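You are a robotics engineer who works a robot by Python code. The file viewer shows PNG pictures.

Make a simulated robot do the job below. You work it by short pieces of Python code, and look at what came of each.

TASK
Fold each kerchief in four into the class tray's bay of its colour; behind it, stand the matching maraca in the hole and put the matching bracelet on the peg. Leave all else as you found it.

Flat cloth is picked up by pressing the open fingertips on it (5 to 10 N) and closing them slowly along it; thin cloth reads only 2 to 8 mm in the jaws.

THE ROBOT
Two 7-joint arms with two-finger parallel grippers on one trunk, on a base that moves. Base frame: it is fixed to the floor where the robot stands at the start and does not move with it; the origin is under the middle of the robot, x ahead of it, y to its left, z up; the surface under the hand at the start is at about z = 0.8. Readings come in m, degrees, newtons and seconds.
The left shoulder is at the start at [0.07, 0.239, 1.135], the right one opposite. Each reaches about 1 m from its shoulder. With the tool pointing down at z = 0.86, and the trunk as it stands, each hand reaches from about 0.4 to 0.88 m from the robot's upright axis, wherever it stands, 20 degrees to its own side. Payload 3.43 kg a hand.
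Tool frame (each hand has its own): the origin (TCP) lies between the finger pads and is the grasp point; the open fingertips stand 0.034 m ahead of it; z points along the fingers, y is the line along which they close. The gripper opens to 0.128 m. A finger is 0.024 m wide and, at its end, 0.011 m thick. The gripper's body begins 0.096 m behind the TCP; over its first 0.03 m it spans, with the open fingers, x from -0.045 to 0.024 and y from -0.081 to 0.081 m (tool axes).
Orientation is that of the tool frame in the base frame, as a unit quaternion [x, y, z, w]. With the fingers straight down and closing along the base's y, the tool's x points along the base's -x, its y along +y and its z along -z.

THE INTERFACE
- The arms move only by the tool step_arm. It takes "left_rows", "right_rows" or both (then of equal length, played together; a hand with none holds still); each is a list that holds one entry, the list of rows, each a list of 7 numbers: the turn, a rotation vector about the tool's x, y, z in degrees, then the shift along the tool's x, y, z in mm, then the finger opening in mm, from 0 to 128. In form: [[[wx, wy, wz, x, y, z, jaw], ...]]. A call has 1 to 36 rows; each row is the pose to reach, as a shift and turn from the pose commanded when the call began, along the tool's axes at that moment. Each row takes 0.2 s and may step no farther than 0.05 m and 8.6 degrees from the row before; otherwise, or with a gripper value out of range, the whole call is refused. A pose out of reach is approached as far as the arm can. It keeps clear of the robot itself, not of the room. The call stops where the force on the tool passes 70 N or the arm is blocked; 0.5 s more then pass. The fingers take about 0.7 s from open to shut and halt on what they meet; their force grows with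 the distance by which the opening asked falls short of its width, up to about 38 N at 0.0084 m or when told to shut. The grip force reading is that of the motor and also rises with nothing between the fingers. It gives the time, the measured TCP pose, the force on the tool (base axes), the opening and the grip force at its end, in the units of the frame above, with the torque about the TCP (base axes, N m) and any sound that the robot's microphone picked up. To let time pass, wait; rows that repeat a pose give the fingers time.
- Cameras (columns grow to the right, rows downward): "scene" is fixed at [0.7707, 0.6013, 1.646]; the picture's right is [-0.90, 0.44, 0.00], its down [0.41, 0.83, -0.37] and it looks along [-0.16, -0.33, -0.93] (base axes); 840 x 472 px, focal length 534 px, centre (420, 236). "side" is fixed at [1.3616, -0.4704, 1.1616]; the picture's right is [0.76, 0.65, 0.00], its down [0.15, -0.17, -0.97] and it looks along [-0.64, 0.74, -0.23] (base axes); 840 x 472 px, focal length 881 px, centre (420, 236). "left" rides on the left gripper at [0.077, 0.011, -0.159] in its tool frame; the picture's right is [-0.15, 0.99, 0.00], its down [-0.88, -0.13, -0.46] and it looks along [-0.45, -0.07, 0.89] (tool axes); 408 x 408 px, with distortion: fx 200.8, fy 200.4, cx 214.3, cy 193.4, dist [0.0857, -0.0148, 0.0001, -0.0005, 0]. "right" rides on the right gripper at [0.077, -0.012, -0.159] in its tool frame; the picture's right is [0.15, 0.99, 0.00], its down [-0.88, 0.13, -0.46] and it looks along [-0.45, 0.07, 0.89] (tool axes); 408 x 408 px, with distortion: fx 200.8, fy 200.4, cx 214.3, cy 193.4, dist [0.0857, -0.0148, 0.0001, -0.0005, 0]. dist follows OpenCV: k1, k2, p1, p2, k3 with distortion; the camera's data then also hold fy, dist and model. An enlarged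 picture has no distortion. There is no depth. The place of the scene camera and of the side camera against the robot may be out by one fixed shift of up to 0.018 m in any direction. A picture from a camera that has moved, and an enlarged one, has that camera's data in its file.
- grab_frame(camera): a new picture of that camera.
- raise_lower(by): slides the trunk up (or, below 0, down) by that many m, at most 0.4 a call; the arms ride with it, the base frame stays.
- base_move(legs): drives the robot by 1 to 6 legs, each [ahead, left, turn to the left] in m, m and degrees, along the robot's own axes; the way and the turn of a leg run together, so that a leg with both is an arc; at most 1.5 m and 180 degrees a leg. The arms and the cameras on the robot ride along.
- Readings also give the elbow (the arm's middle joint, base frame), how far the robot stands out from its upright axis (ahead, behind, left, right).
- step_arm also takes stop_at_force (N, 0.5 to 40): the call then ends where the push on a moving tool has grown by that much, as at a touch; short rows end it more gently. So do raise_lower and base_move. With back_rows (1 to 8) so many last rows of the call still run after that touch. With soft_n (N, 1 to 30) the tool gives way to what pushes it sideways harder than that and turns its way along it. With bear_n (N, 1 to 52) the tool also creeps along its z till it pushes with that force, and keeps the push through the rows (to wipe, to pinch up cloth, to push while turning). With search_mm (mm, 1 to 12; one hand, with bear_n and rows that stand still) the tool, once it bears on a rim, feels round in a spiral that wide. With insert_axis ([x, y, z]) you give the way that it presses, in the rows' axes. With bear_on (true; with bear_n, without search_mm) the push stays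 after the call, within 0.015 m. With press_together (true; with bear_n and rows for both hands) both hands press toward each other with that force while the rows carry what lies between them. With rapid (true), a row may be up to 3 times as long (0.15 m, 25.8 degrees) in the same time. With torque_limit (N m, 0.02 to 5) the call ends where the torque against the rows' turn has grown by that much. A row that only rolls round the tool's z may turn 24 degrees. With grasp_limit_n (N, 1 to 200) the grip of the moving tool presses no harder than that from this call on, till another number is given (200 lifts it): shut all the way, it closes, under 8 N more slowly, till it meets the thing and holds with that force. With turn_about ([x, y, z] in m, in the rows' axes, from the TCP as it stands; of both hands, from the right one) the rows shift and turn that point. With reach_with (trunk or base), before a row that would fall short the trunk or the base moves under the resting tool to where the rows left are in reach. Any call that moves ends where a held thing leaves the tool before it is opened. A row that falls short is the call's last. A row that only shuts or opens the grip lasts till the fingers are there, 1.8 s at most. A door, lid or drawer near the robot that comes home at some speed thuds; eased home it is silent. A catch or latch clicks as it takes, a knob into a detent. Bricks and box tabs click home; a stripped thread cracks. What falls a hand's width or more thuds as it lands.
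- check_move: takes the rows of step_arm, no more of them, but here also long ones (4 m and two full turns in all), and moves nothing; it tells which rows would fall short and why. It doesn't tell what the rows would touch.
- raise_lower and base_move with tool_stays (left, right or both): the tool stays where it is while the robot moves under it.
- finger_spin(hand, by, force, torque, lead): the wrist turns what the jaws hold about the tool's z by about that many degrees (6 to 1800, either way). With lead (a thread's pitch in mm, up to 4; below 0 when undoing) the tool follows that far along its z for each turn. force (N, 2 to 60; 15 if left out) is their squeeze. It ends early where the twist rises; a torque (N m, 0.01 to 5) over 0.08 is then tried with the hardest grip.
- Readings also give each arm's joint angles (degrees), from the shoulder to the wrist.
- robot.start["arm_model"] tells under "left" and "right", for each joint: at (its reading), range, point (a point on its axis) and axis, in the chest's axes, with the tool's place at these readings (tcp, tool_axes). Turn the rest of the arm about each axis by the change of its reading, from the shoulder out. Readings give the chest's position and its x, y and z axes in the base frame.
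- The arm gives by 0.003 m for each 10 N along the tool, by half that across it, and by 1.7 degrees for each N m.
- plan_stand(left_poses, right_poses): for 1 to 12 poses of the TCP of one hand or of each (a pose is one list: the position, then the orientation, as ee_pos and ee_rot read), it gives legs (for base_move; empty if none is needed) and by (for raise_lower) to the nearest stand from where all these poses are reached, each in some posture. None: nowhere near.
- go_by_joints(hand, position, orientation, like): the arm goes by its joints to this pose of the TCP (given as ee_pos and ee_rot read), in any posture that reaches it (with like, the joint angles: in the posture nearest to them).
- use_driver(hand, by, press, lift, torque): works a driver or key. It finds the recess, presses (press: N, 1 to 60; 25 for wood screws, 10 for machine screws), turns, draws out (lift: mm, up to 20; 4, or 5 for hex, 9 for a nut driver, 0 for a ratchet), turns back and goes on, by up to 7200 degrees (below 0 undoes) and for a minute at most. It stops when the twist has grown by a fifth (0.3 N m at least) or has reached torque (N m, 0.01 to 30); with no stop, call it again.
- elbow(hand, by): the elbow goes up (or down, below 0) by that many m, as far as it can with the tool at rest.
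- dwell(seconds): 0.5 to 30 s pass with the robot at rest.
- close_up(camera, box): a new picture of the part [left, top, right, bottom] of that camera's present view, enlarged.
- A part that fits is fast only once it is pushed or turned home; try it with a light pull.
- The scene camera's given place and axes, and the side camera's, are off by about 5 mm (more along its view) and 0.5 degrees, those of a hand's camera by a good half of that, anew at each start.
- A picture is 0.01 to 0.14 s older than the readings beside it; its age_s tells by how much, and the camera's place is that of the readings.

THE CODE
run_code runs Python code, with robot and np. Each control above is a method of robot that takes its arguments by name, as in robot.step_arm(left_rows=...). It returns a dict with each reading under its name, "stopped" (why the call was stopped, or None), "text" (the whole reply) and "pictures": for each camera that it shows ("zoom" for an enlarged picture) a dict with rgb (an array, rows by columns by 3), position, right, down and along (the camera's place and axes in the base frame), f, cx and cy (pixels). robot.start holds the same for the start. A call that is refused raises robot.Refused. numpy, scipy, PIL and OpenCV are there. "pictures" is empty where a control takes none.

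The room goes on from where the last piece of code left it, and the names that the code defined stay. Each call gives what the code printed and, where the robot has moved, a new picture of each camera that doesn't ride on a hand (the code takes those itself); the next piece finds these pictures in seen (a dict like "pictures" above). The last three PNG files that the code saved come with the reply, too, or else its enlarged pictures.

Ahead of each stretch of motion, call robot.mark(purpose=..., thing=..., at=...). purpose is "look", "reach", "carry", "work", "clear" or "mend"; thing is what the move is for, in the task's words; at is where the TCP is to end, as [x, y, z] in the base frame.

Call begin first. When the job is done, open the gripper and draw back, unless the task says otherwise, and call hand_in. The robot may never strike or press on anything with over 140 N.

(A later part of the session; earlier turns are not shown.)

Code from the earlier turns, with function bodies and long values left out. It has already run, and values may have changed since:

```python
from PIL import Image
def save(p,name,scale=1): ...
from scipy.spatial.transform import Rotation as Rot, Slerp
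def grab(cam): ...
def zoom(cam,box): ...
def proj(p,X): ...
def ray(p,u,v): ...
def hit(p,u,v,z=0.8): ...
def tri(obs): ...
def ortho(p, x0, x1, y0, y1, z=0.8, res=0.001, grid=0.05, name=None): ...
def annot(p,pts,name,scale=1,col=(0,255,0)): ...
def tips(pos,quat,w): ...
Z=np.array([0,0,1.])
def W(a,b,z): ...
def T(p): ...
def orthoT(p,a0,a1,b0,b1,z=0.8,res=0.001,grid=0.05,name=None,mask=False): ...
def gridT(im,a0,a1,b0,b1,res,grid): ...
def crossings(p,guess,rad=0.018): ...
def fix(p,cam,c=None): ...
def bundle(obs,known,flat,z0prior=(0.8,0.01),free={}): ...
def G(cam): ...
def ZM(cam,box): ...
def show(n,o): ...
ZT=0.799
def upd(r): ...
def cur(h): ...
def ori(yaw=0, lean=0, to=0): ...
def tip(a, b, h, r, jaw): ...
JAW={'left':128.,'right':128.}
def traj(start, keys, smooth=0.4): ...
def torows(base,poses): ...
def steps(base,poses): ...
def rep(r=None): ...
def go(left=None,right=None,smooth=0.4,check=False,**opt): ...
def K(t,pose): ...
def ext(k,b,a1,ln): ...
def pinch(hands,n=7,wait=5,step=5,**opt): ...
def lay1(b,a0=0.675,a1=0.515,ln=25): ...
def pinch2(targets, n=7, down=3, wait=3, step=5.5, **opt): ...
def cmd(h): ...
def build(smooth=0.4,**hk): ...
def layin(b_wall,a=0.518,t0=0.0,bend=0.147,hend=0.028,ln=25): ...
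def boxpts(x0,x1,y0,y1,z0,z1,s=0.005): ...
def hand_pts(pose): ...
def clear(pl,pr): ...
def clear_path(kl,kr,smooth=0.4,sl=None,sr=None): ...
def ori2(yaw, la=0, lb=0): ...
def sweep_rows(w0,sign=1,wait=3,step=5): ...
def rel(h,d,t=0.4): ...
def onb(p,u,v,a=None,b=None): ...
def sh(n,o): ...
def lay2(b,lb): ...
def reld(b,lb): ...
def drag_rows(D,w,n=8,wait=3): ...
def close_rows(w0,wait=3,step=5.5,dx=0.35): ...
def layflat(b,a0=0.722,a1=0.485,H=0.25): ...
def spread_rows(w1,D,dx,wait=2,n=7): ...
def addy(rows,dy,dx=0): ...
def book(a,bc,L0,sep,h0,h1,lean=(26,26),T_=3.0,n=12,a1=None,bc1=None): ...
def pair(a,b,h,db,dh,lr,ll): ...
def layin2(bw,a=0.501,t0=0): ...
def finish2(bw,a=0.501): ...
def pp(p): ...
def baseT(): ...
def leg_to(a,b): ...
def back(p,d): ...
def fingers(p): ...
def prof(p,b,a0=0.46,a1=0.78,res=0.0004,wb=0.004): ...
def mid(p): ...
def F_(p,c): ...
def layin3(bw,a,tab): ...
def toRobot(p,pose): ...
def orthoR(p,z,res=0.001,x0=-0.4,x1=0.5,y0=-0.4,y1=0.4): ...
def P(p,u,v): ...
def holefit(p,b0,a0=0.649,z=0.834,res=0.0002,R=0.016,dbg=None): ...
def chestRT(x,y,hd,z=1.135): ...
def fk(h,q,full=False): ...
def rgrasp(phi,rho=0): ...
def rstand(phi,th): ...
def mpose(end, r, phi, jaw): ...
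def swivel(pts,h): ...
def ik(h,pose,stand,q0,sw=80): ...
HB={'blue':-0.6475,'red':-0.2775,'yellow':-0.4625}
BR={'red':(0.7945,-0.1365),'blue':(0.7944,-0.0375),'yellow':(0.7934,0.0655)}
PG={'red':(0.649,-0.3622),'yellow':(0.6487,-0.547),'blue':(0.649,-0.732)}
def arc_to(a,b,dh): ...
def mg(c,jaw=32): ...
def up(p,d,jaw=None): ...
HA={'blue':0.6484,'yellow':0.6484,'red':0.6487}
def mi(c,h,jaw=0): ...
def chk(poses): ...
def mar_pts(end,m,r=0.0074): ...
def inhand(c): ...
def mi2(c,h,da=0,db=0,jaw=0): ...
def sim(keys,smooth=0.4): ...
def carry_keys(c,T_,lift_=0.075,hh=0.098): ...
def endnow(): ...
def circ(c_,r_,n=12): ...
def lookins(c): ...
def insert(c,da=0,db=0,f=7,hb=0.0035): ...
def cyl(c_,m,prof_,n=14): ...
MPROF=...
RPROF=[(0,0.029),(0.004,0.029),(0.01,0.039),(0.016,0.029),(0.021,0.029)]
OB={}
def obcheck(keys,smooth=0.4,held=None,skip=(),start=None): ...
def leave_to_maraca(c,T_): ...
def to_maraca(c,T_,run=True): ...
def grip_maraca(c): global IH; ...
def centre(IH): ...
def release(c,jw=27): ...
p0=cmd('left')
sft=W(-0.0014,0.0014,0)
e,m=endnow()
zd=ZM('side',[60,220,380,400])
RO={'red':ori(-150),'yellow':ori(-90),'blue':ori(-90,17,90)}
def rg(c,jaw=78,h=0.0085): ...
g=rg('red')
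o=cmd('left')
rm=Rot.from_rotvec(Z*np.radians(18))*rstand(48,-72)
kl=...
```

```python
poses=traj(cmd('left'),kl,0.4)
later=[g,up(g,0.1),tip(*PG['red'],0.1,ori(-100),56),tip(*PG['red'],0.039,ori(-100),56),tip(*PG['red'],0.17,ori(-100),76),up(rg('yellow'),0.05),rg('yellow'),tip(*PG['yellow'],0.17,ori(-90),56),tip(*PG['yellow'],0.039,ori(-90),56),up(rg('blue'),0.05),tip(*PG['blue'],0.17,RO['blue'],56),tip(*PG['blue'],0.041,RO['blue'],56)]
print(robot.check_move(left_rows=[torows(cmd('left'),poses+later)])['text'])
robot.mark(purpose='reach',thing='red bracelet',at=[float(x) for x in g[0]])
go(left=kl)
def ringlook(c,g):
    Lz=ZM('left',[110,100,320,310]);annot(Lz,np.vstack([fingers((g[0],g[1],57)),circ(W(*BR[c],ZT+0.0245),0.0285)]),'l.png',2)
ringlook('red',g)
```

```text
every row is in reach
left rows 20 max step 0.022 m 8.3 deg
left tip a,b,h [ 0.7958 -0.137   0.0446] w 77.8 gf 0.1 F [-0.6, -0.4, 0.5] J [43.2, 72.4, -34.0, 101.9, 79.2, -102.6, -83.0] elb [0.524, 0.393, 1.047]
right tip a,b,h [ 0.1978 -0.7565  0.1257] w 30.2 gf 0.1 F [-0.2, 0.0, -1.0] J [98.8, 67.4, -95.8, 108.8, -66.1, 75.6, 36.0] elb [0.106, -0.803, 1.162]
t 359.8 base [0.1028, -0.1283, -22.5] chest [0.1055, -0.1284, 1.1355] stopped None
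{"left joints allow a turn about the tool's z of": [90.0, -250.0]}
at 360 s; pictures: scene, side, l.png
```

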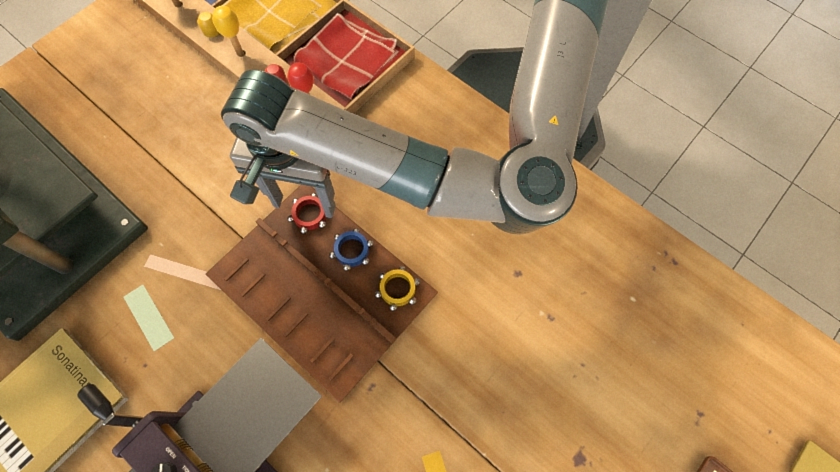

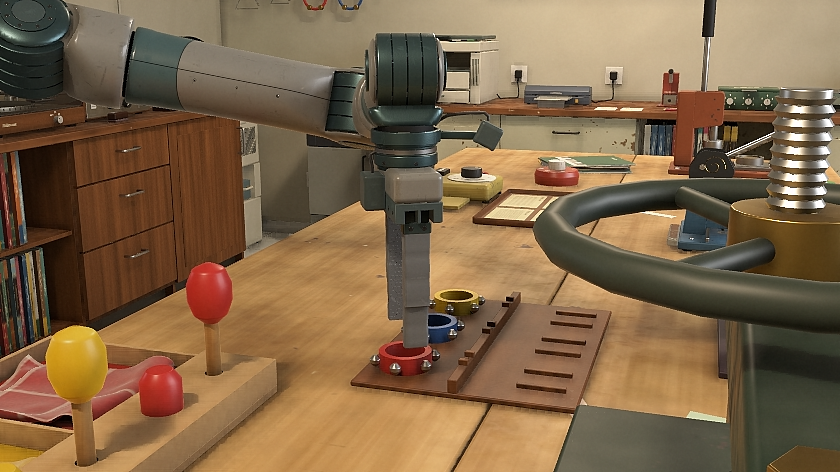

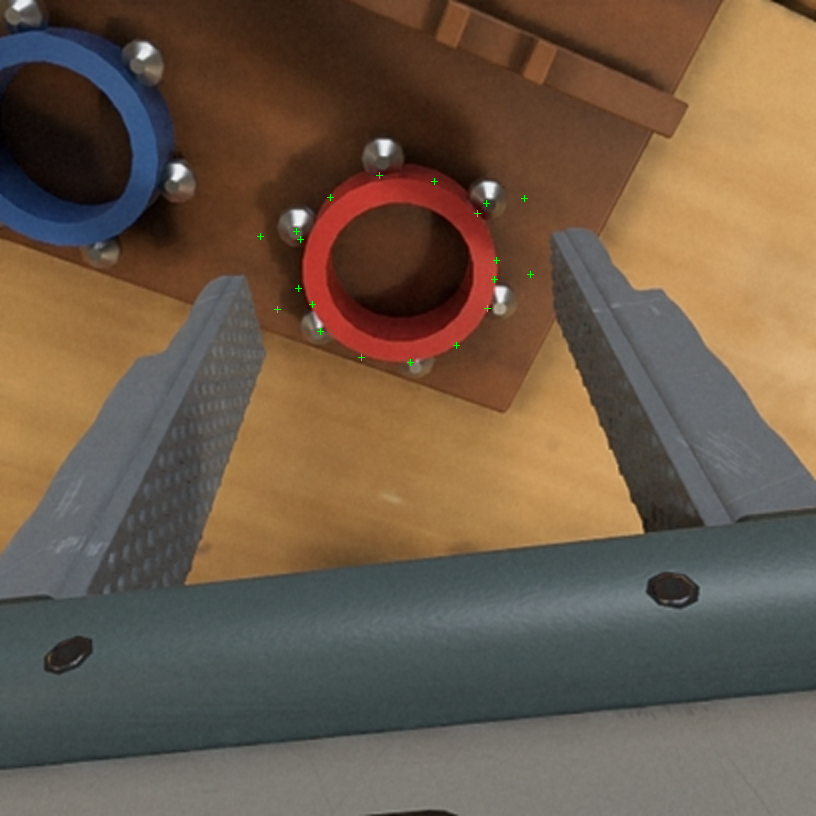

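```python
def grip_ring(c,g,t=0.6):
    global RH
    robot.mark(purpose='reach',thing=c+' bracelet',at=[float(x) for x in g[0]])
    go(left=[K(t,(g[0],g[1],76)),K(t+0.2,(g[0],g[1],68)),K(t+0.4,(g[0],g[1],0))],smooth=0.2,grasp_limit_n=14)
    p,r,_=cur('left');e=r.inv().apply(W(*BR[c],ZT+0.005)-p);e[1]=0;RH=(e,r.inv().apply(Z));print(RH)
    Lz=ZM('left',[110,100,320,310]);annot(Lz,circ(p+r.apply(e)+Z*0.0195,0.0285),'l.png',2)
    u,v=proj(G('side'),W(*BR[c],0.825))[0];zd=ZM('side',[int(u-70),int(v-45),int(u+70),int(v+35)]);save(zd,'zd.png',1.3)
grip_ring('red',g)
```

```text
left rows 6 max step 0.012 m 0.1 deg
left tip a,b,h [ 0.7936 -0.1366  0.0085] w 62.9 gf 11.5 F [0.3, -0.2, 1.4] J [39.1, 72.5, -34.8, 101.9, 77.7, -97.7, -83.2] elb [0.518, 0.396, 1.039]
right tip a,b,h [ 0.1978 -0.7564  0.1258] w 30.2 gf 0.1 F [-0.5, -0.3, -0.9] J [98.8, 67.4, -95.8, 108.8, -66.1, 75.6, 36.0] elb [0.106, -0.803, 1.162]
t 362.9 base [0.1029, -0.1283, -22.5] chest [0.1054, -0.1284, 1.1355] stopped None
{'left_mean force': [0.46, -0.34, 0.85], 'right_mean force': [-0.36, -0.17, -1.07], "left joints allow a turn about the tool's z of": [90.0, -260.0]}
(array([0.00083785, 0.        , 0.03750171]), array([ 1.6000688e-05,  4.4721923e-03, -9.9999000e-01]))
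at 363 s; pictures: scene, side, l.png, zd.png
```

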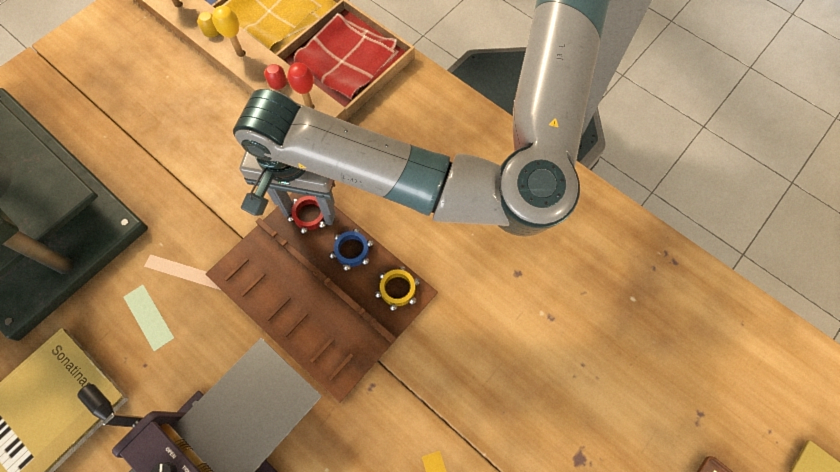

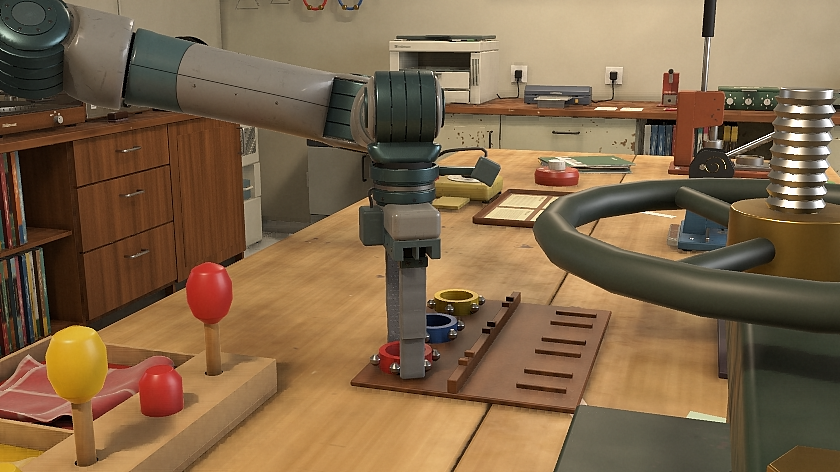

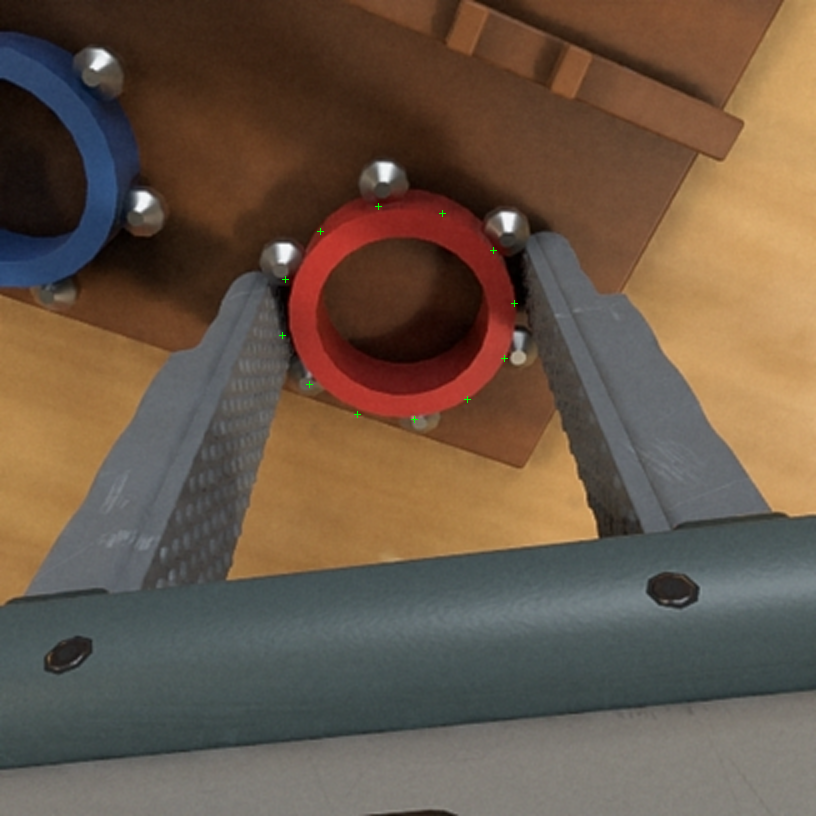

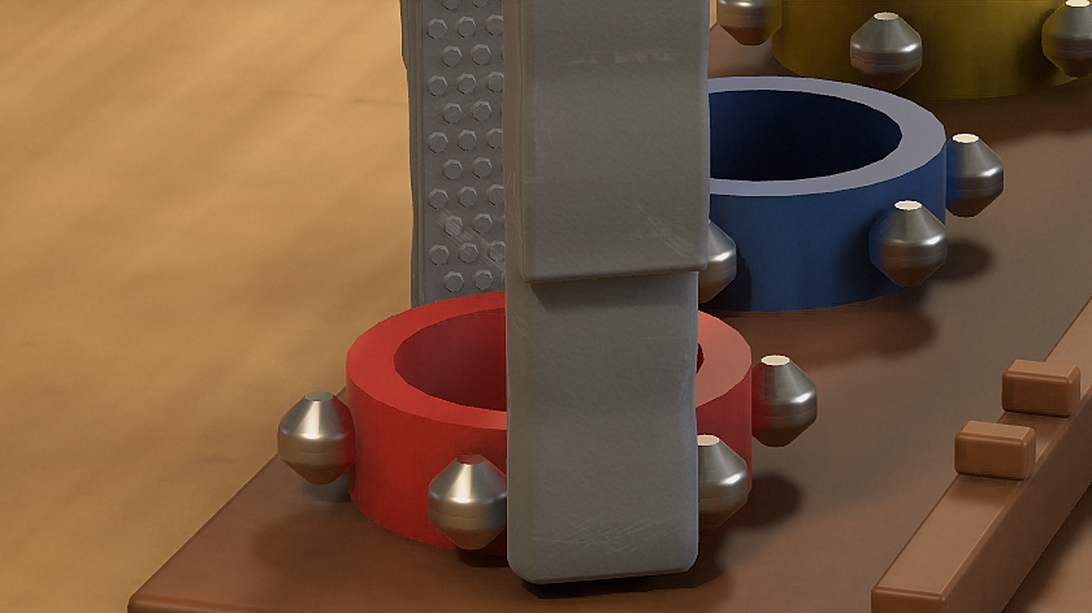

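```python
def rp(a,b,h,r,jaw=0):  # TCP pose from the centre of the ring's underside, ring level
    r=Rot.from_rotvec(np.cross(r.apply(RH[1]),Z))*r
    return (W(a,b,ZT+h)-r.apply(RH[0]),r,jaw)
def wide(keys,w=63): return [k_[:3]+(w,) for k_ in keys]
def ringcheck(c,kl):
    s0=cmd('left');obcheck(wide(kl),held=cyl(RH[0],RH[1],RPROF),skip=('ring '+c,),start=(s0[0],s0[1],63))
    ck=robot.check_move(**build(0.4,left=kl))['text'];print(ck);return 'every row' in ck
def peglook(c):
    p,r,_=cur('left');e=p+r.apply(RH[0]);print('ring',(T(e)-[0,0,ZT]).round(4))
    Lz=ZM('left',[140,110,300,270]);annot(Lz,np.vstack([circ(e+Z*0.0195,0.0215),circ(W(*PG[c],ZT+0.071),0.0105)]),'l.png',2)
    u,v=proj(G('scene'),W(*PG[c],0.875))[0]
    if v>-5:
        v=max(v,40);zs=ZM('scene',[int(u-71),int(v-40),int(u+71),int(v+40)]);annot(zs,np.vstack([circ(e+Z*0.0195,0.0215),circ(W(*PG[c],ZT+0.071),0.0105)]),'zs.png',1.3)
    return Lz
p0=cmd('left')
kl=[K(0.45,up(p0,0.05)),K(1.3,rp(0.765,-0.31,0.085,ori(-125))),K(1.7,rp(0.715,-0.362,0.09,ori(-110))),K(2.2,rp(*PG['red'],0.088,ori(-100))),K(2.35,rp(*PG['red'],0.082,ori(-100)))]
if ringcheck('red',kl):
    robot.mark(purpose='carry',thing='red bracelet',at=[float(x) for x in rp(*PG['red'],0.034,ori(-100))[0]])
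    go(left=kl);Lz=peglook('red')
    zd=ZM('side',[60,300,280,424]);save(zd,'zd.png',1.3)
```

```text
[((0.016, 11.0), ('held', 'peg red')), ((0.019, 10.3), ('fing', 'peg red')), ((0.02, 0.3), ('fing', 'ring blue')), ((0.025, 0.7), ('held', 'ring blue')), ((0.028, 12.3), ('held', 'mar red')), ((0.032, 9.3), ('fing', 'mar red'))]
left rows 14 max step 0.042 m 7.1 deg
every row is in reach
left rows 14 max step 0.042 m 7.1 deg
left tip a,b,h [ 0.6496 -0.3643  0.0846] w 62.9 gf 11.1 F [0.6, 0.2, 0.3] J [77.6, 50.0, -69.4, 109.7, 85.8, -102.8, 3.3] elb [0.649, 0.239, 1.083]
right tip a,b,h [ 0.1974 -0.757   0.1255] w 30.2 gf 0.0 F [-0.7, -0.2, -0.9] J [98.8, 67.5, -95.8, 108.9, -66.0, 75.6, 36.0] elb [0.106, -0.803, 1.162]
t 366.4 base [0.1029, -0.1283, -22.5] chest [0.1058, -0.1294, 1.1351] stopped None
{"left joints allow a turn about the tool's z of": [170.0, -170.0]}
ring [ 0.6498 -0.3634  0.0811]
at 366 s; pictures: scene, side, l.png, zs.png, zd.png
```

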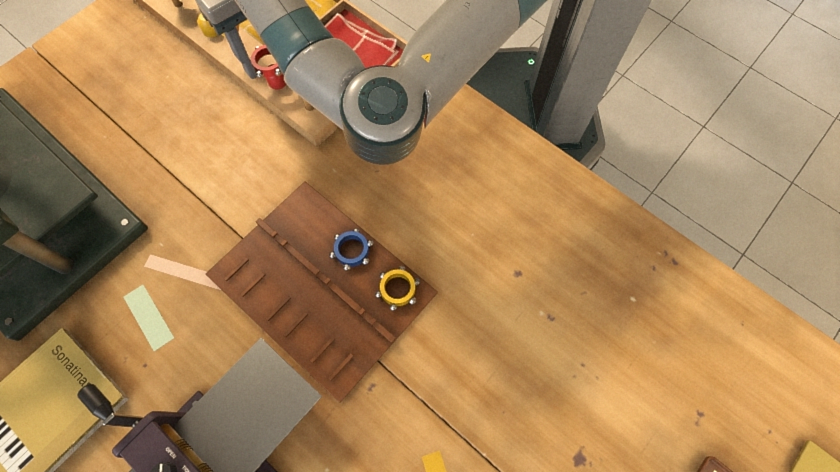

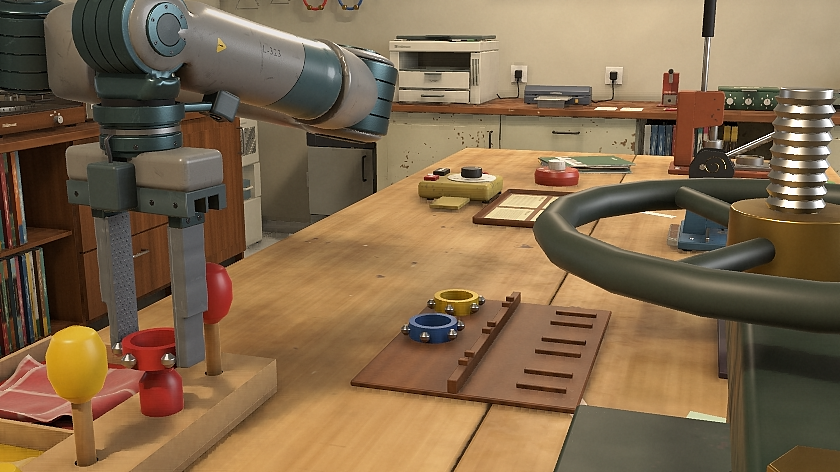

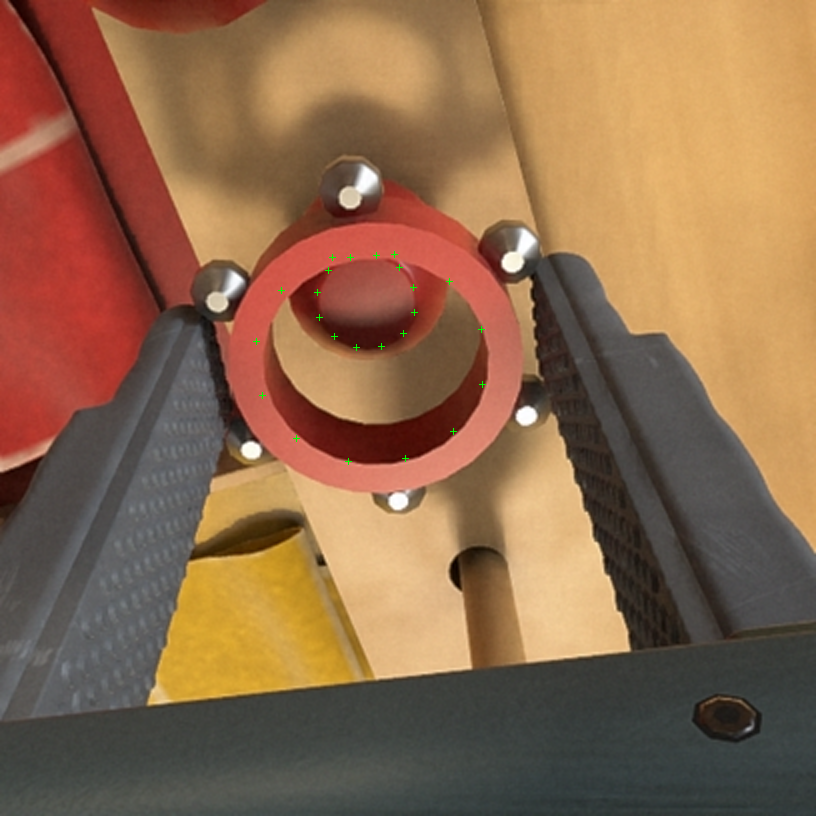

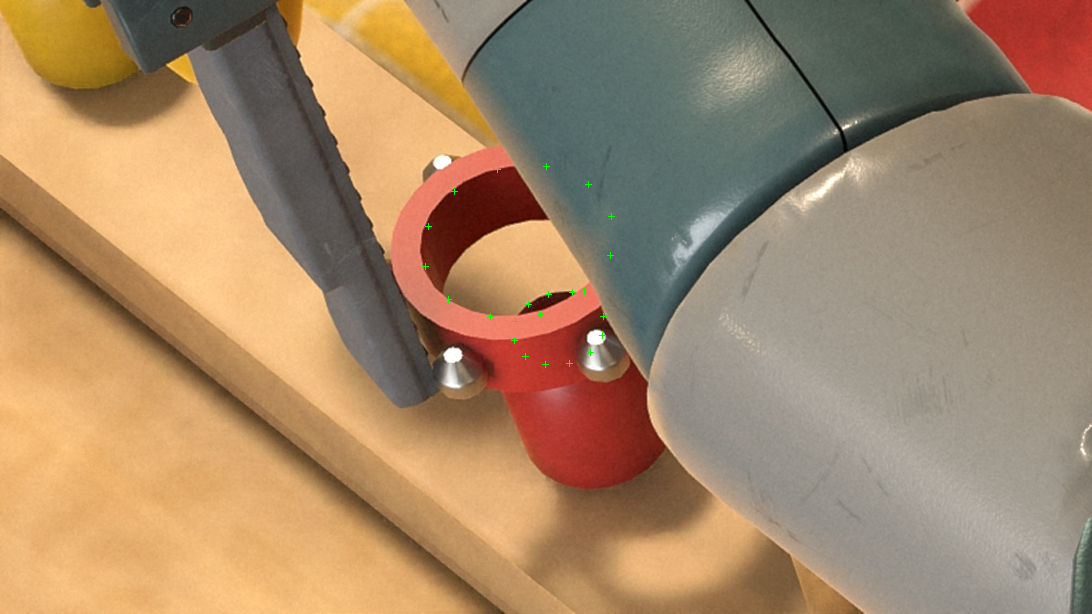

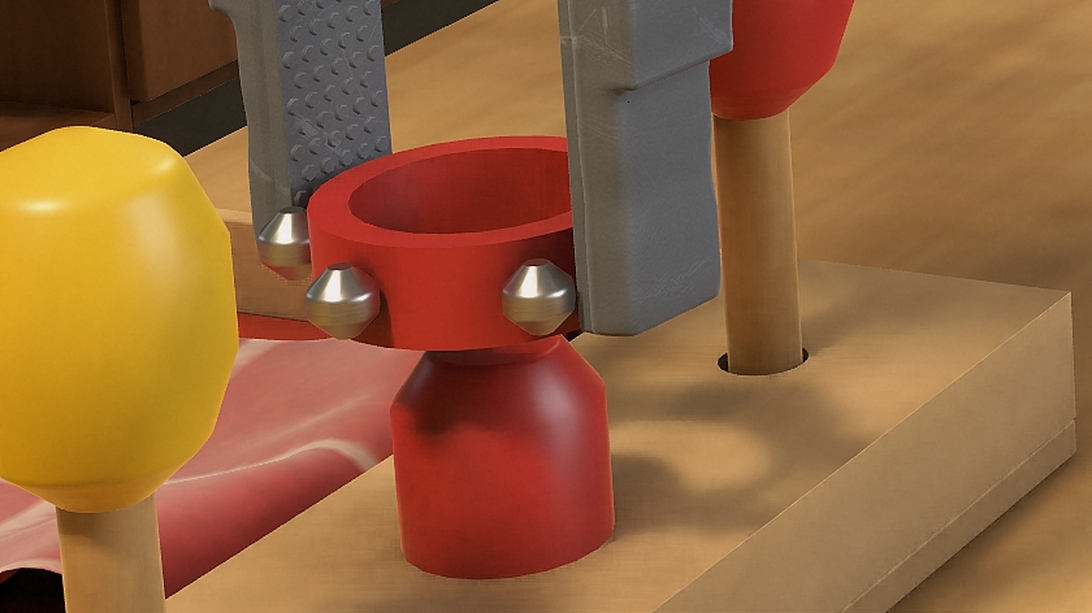

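```python
def lower_ring(c,da=0,db=0):
    r=cmd('left')[1]
    def at(h): return (W(PG[c][0]+da,PG[c][1]+db,ZT+h)-r.apply(RH[0]),r,0)
    robot.mark(purpose='carry',thing=c+' bracelet',at=[float(x) for x in at(0.034)[0]])
    go(left=[K(0.3,at(0.074)),K(2.0,at(0.031))],smooth=0.1,stop_at_force=4.5)
    p,r,_=cur('left');print('ring',(T(p+r.apply(RH[0]))-[0,0,ZT]).round(4))
lower_ring('red',-0.0005,0)
zd=ZM('side',[60,330,280,454]);save(zd,'zd.png',1.3);save(ZM('left',[140,110,300,270]),'l.png',1.6)
```

```text
left rows 11 max step 0.005 m 0.0 deg
left tip a,b,h [ 0.6483 -0.3629  0.0377] w 62.7 gf 11.0 F [0.6, 0.0, 0.8] J [73.3, 50.2, -71.0, 109.9, 81.5, -99.3, 2.9] elb [0.644, 0.242, 1.06]
right tip a,b,h [ 0.1976 -0.757   0.1253] w 30.2 gf 0.0 F [-0.5, 0.0, -1.1] J [98.8, 67.4, -95.8, 108.8, -66.0, 75.6, 36.0] elb [0.106, -0.803, 1.162]
t 369.4 base [0.1029, -0.1283, -22.5] chest [0.1058, -0.1294, 1.135] stopped stopped in row 11 (left hand): the force on the tool changed by as much as was asked; the commanded pose now lies on the row's line, as far along as the tool got
{"left joints allow a turn about the tool's z of": [170.0, -170.0], 'stopped in row 11 (left hand)': "the force on the tool changed by as much as was asked; the commanded pose now lies on the row's line, as far along as the tool got"}
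ring [ 0.6485 -0.362   0.0342]
at 369 s; pictures: scene, side, zd.png, l.png
```

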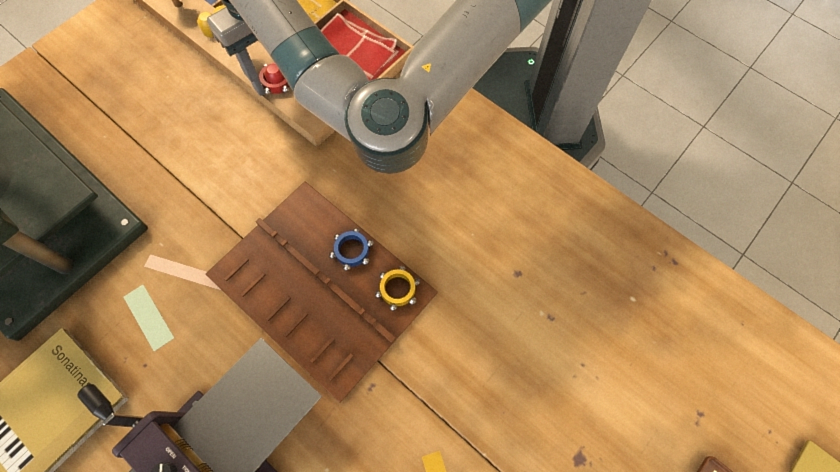

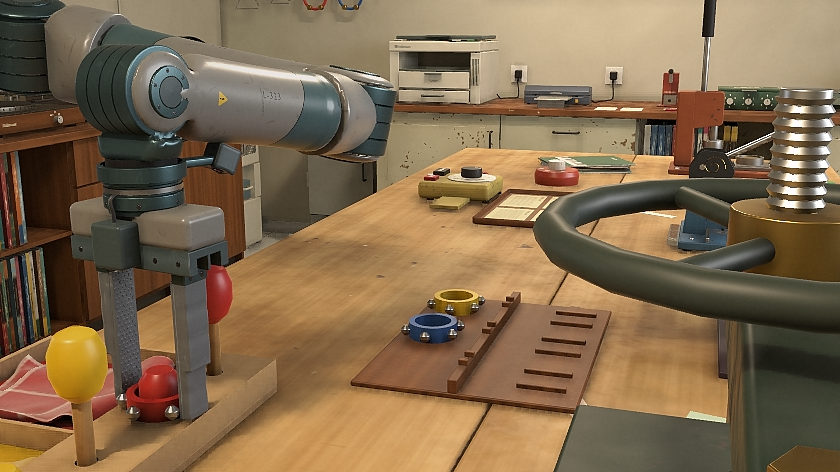

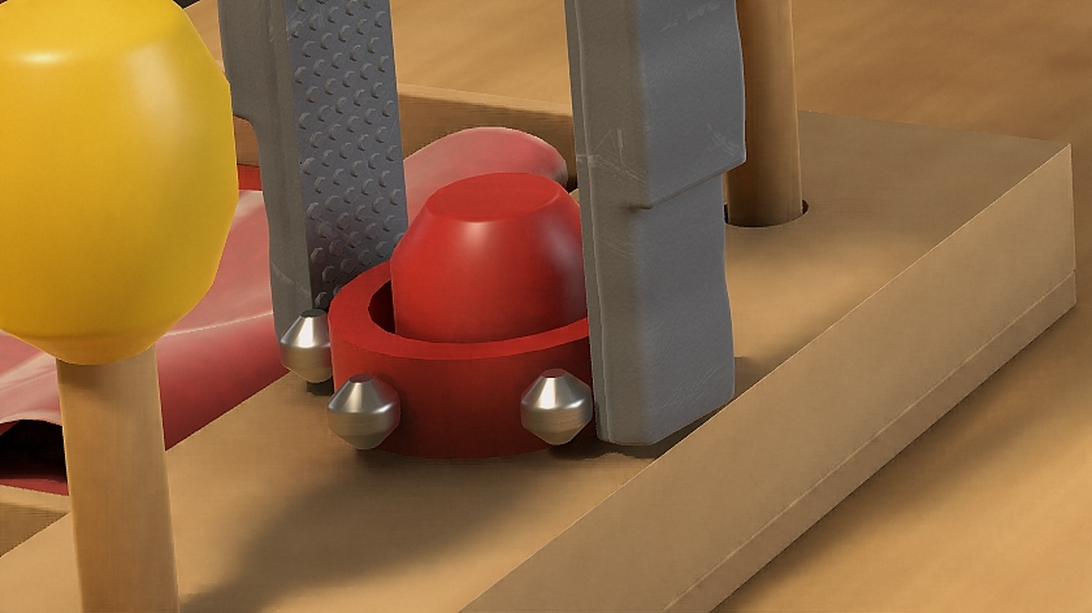

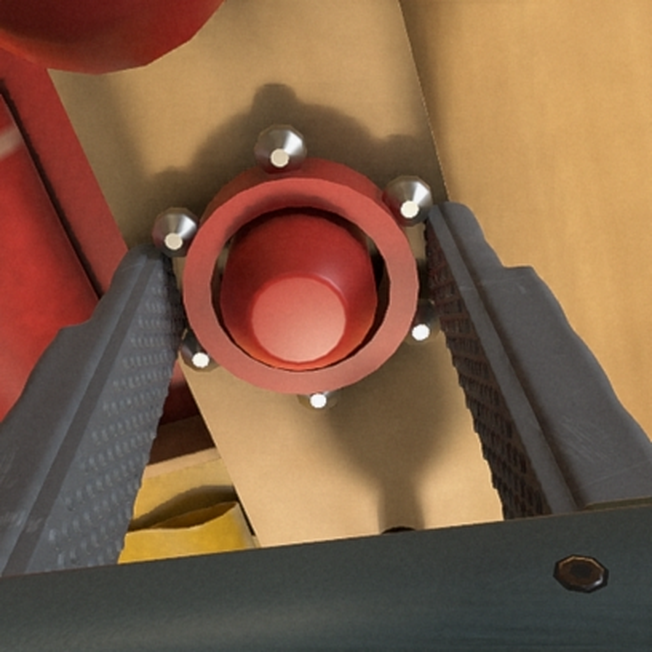

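```python
def release_ring(c,d=0.058):
    p0=cmd('left');o=(p0[0]+Z*0.0005,p0[1],77);JAW['left']=70.
    OB['ring '+c]=cyl(W(*PG[c],ZT+0.034),Z,RPROF)
    kl=[K(0.1,o),K(0.35,o),K(0.85,back(o,d))]
    robot.mark(purpose='clear',thing=c+' bracelet',at=[float(x) for x in kl[-1][1]])
    go(left=kl,smooth=0.15)
release_ring('red')
g=rg('yellow')
kl=[K(0.5,tip(0.745,-0.345,0.105,ori(-99),77)),K(0.8,tip(0.775,-0.28,0.10,ori(-97),78)),K(2.2,up(g,0.06)),K(2.45,back(g,0.035))]
kl[2]=K(2.2,(g[0]+W(0,-0.015,0.06),g[1],78))
obcheck(kl);ck=robot.check_move(**build(0.4,left=kl))['text'];print(ck)
if 'every row' in ck:
    robot.mark(purpose='reach',thing='yellow bracelet',at=[float(x) for x in g[0]])
    go(left=kl);ringlook('yellow',g)
```

```text
left rows 5 max step 0.023 m 0.0 deg
left tip a,b,h [ 0.6479 -0.3631  0.0966] w 75.8 gf 0.0 F [0.4, -0.5, -0.4] J [81.2, 50.4, -72.6, 109.9, 87.8, -102.0, 4.1] elb [0.65, 0.24, 1.1]
right tip a,b,h [ 0.1973 -0.7569  0.1255] w 30.2 gf 0.0 F [-0.6, -0.4, -1.0] J [98.8, 67.5, -95.8, 108.9, -66.1, 75.6, 36.0] elb [0.106, -0.803, 1.162]
t 371.2 base [0.1028, -0.1283, -22.5] chest [0.1057, -0.1294, 1.1356] stopped None
{"left joints allow a turn about the tool's z of": [170.0, -170.0]}
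[((0.02, 14.7), ('fing', 'ring yellow')), ((0.027, 2.0), ('fing', 'peg red')), ((0.032, 3.3), ('fing', 'mar red'))]
left rows 15 max step 0.048 m 1.2 deg
every row is in reach
left rows 15 max step 0.048 m 1.2 deg
left tip a,b,h [0.7926 0.0656 0.042 ] w 78.7 gf 0.1 F [-0.4, -0.7, 0.6] J [69.1, 100.4, -76.8, 101.7, 92.2, -82.1, -42.9] elb [0.385, 0.477, 1.158]
right tip a,b,h [ 0.1981 -0.7563  0.1258] w 30.2 gf 0.1 F [-0.9, 0.0, -1.2] J [98.8, 67.3, -95.8, 108.6, -66.0, 75.7, 35.9] elb [0.107, -0.803, 1.161]
t 375.3 base [0.1028, -0.1283, -22.5] chest [0.1049, -0.1278, 1.1343] stopped None
{"left joints allow a turn about the tool's z of": [130.0, -210.0]}
at 375 s; pictures: scene, side, l.png
```

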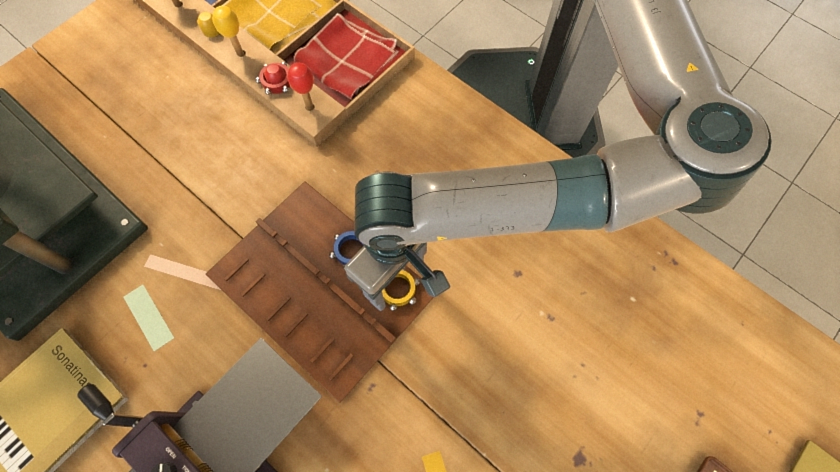

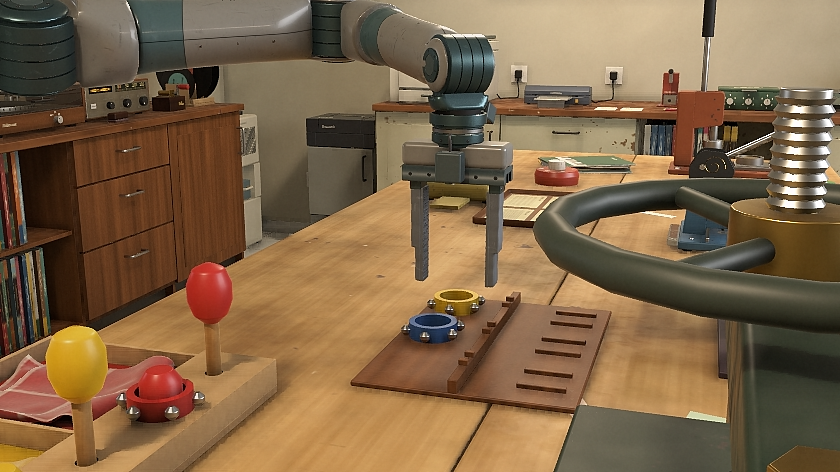

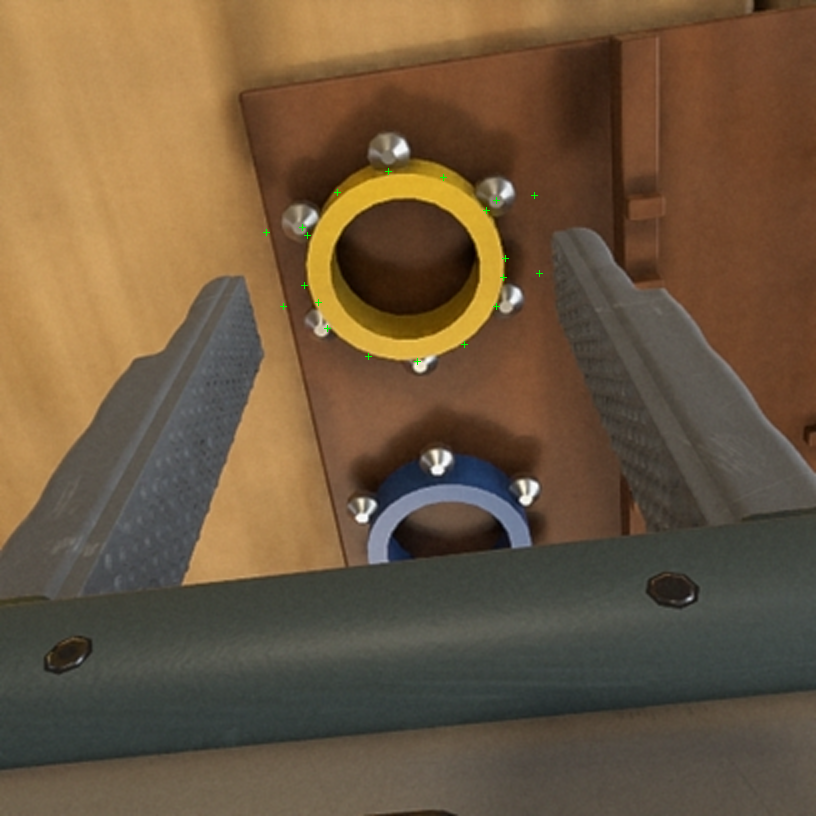

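```python
grip_ring('yellow',g)
p0=cmd('left');r9=ori(-90)
kl=[K(0.45,up(p0,0.055)),K(2.6,rp(0.752,-0.43,0.092,r9)),K(3.05,rp(0.725,-0.535,0.092,r9)),K(3.55,rp(*PG['yellow'],0.088,r9)),K(3.7,rp(*PG['yellow'],0.082,r9))]
if 58<cur('left')[2]<67 and ringcheck('yellow',kl):
    robot.mark(purpose='carry',thing='yellow bracelet',at=[float(x) for x in rp(*PG['yellow'],0.034,r9)[0]])
    go(left=kl);Lz=peglook('yellow')
```

```text
left rows 6 max step 0.011 m 0.1 deg
left tip a,b,h [0.793  0.0659 0.0086] w 62.7 gf 11.2 F [0.5, -0.2, 0.9] J [66.6, 99.8, -79.8, 101.3, 91.4, -76.5, -42.9] elb [0.389, 0.476, 1.156]
right tip a,b,h [ 0.1981 -0.7563  0.1258] w 30.2 gf 0.1 F [-0.3, -0.2, -1.3] J [98.8, 67.3, -95.8, 108.6, -66.0, 75.7, 35.9] elb [0.107, -0.803, 1.161]
t 378.6 base [0.1028, -0.1283, -22.5] chest [0.1049, -0.1277, 1.1343] stopped None
{'left_mean force': [0.48, 0.07, 0.98], 'right_mean force': [-0.31, -0.16, -1.08], "left joints allow a turn about the tool's z of": [130.0, -210.0]}
(array([-0.00044475,  0.        ,  0.03759984]), array([-0.00110371, -0.00166756, -0.999998  ]))
[((0.016, 18.0), ('held', 'peg yellow')), ((0.02, 15.3), ('fing', 'mar yellow')), ((0.02, 17.7), ('fing', 'peg yellow')), ((0.026, 18.0), ('held', 'mar yellow')), ((0.029, 0.7), ('held', 'ring blue'))]
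left rows 21 max step 0.048 m 0.0 deg
every row is in reach
left rows 21 max step 0.048 m 0.0 deg
left tip a,b,h [ 0.7669 -0.2592  0.0853] w 44.8 gf 0.1 F [0.7, 0.5, 0.5] J [79.1, 63.9, -71.6, 100.4, 86.5, -99.0, -9.0] elb [0.599, 0.327, 1.104]
right tip a,b,h [ 0.1977 -0.7568  0.1257] w 30.2 gf 0.1 F [-0.3, -0.6, -1.6] J [98.9, 67.4, -95.8, 108.8, -66.0, 75.6, 36.0] elb [0.106, -0.803, 1.162]
t 381.5 base [0.1028, -0.1283, -22.5] chest [0.1058, -0.1289, 1.1349] stopped stopped in row 11 (left hand): the held thing left the tool; the commanded pose is now the measured one
{"left joints allow a turn about the tool's z of": [160.0, -180.0], 'stopped in row 11 (left hand)': 'the held thing left the tool; the commanded pose is now the measured one'}
ring [ 0.7669 -0.2597  0.0817]
at 382 s; pictures: scene, side, zd.png, l.png, zs.png
```

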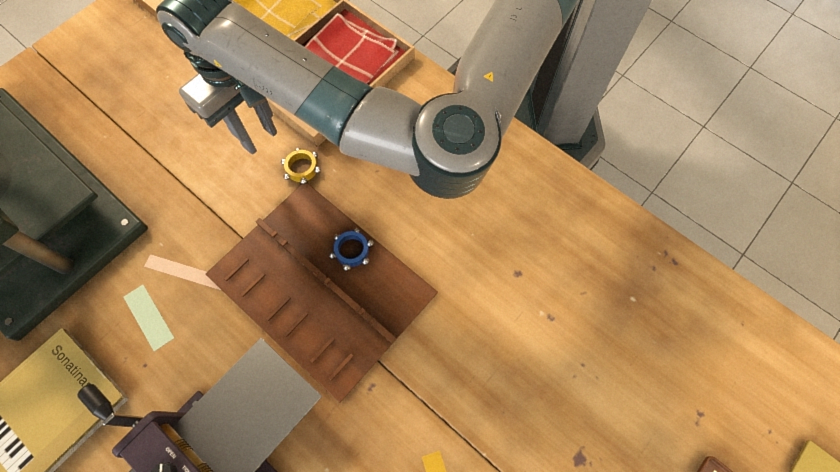

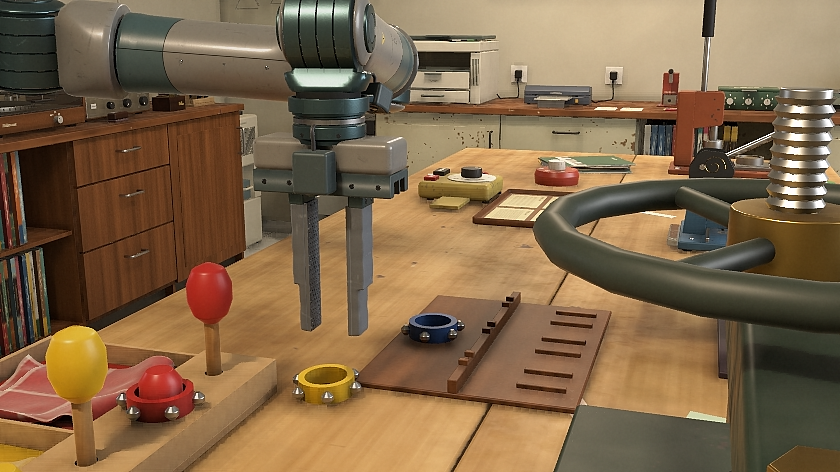

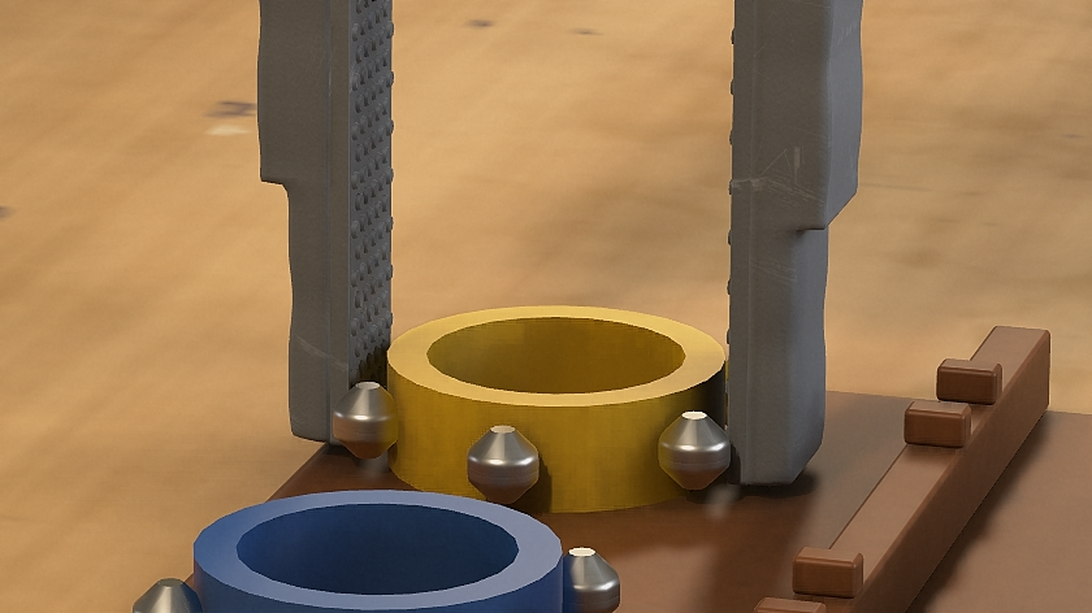

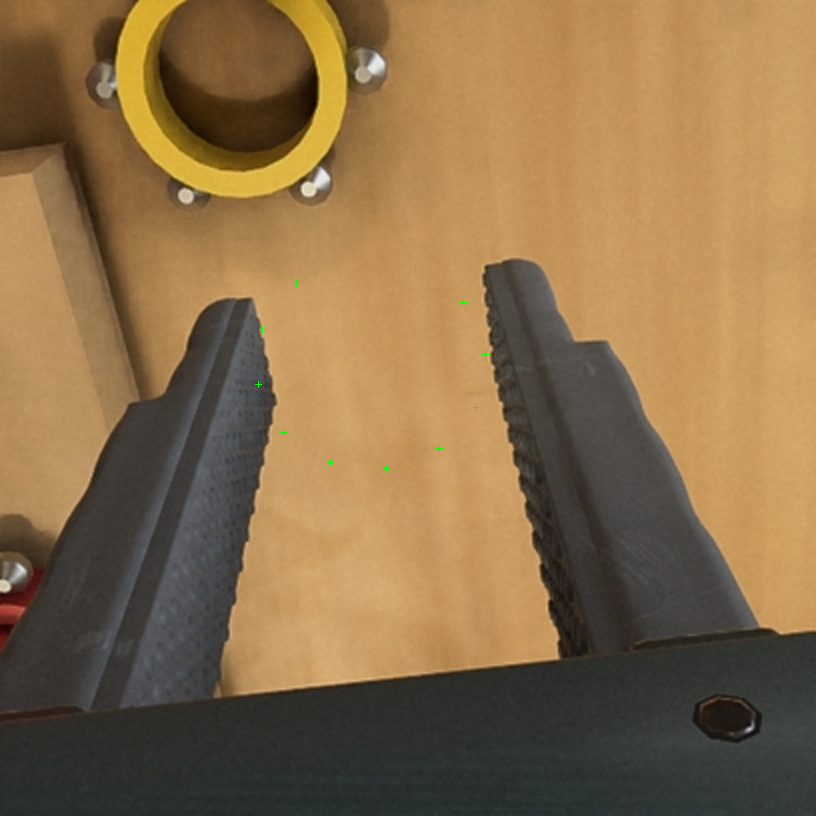

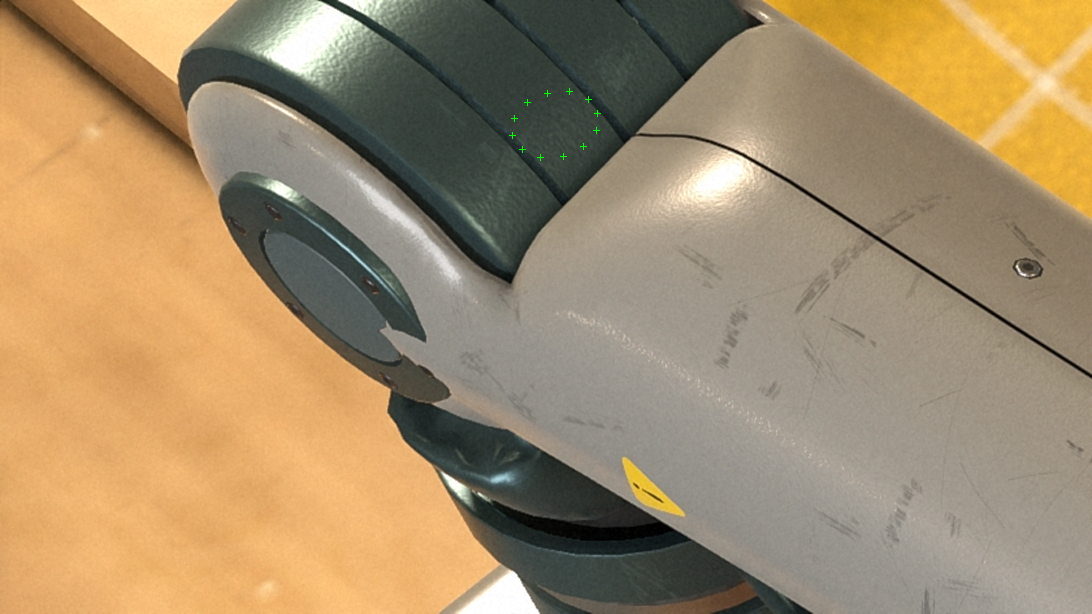

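```python
zs=ZM('scene',[240,125,370,205]);zd=ZM('side',[270,345,400,418]);Lz=ZM('left',[130,50,270,190])
save(zs,'zs.png',1.3);save(zd,'zd.png',1.3)
ims=[orthoT(p,0.67,0.80,-0.28,-0.15,z=ZT+h,res=0.00025,grid=0.01) for p,h in((Lz,0.0195),(Lz,0.0155),(zs,0.0195))]
Image.fromarray(np.hstack(ims)).save('o1.png')
```

```text
at 384 s; pictures: zs.png, zd.png, o1.png
```

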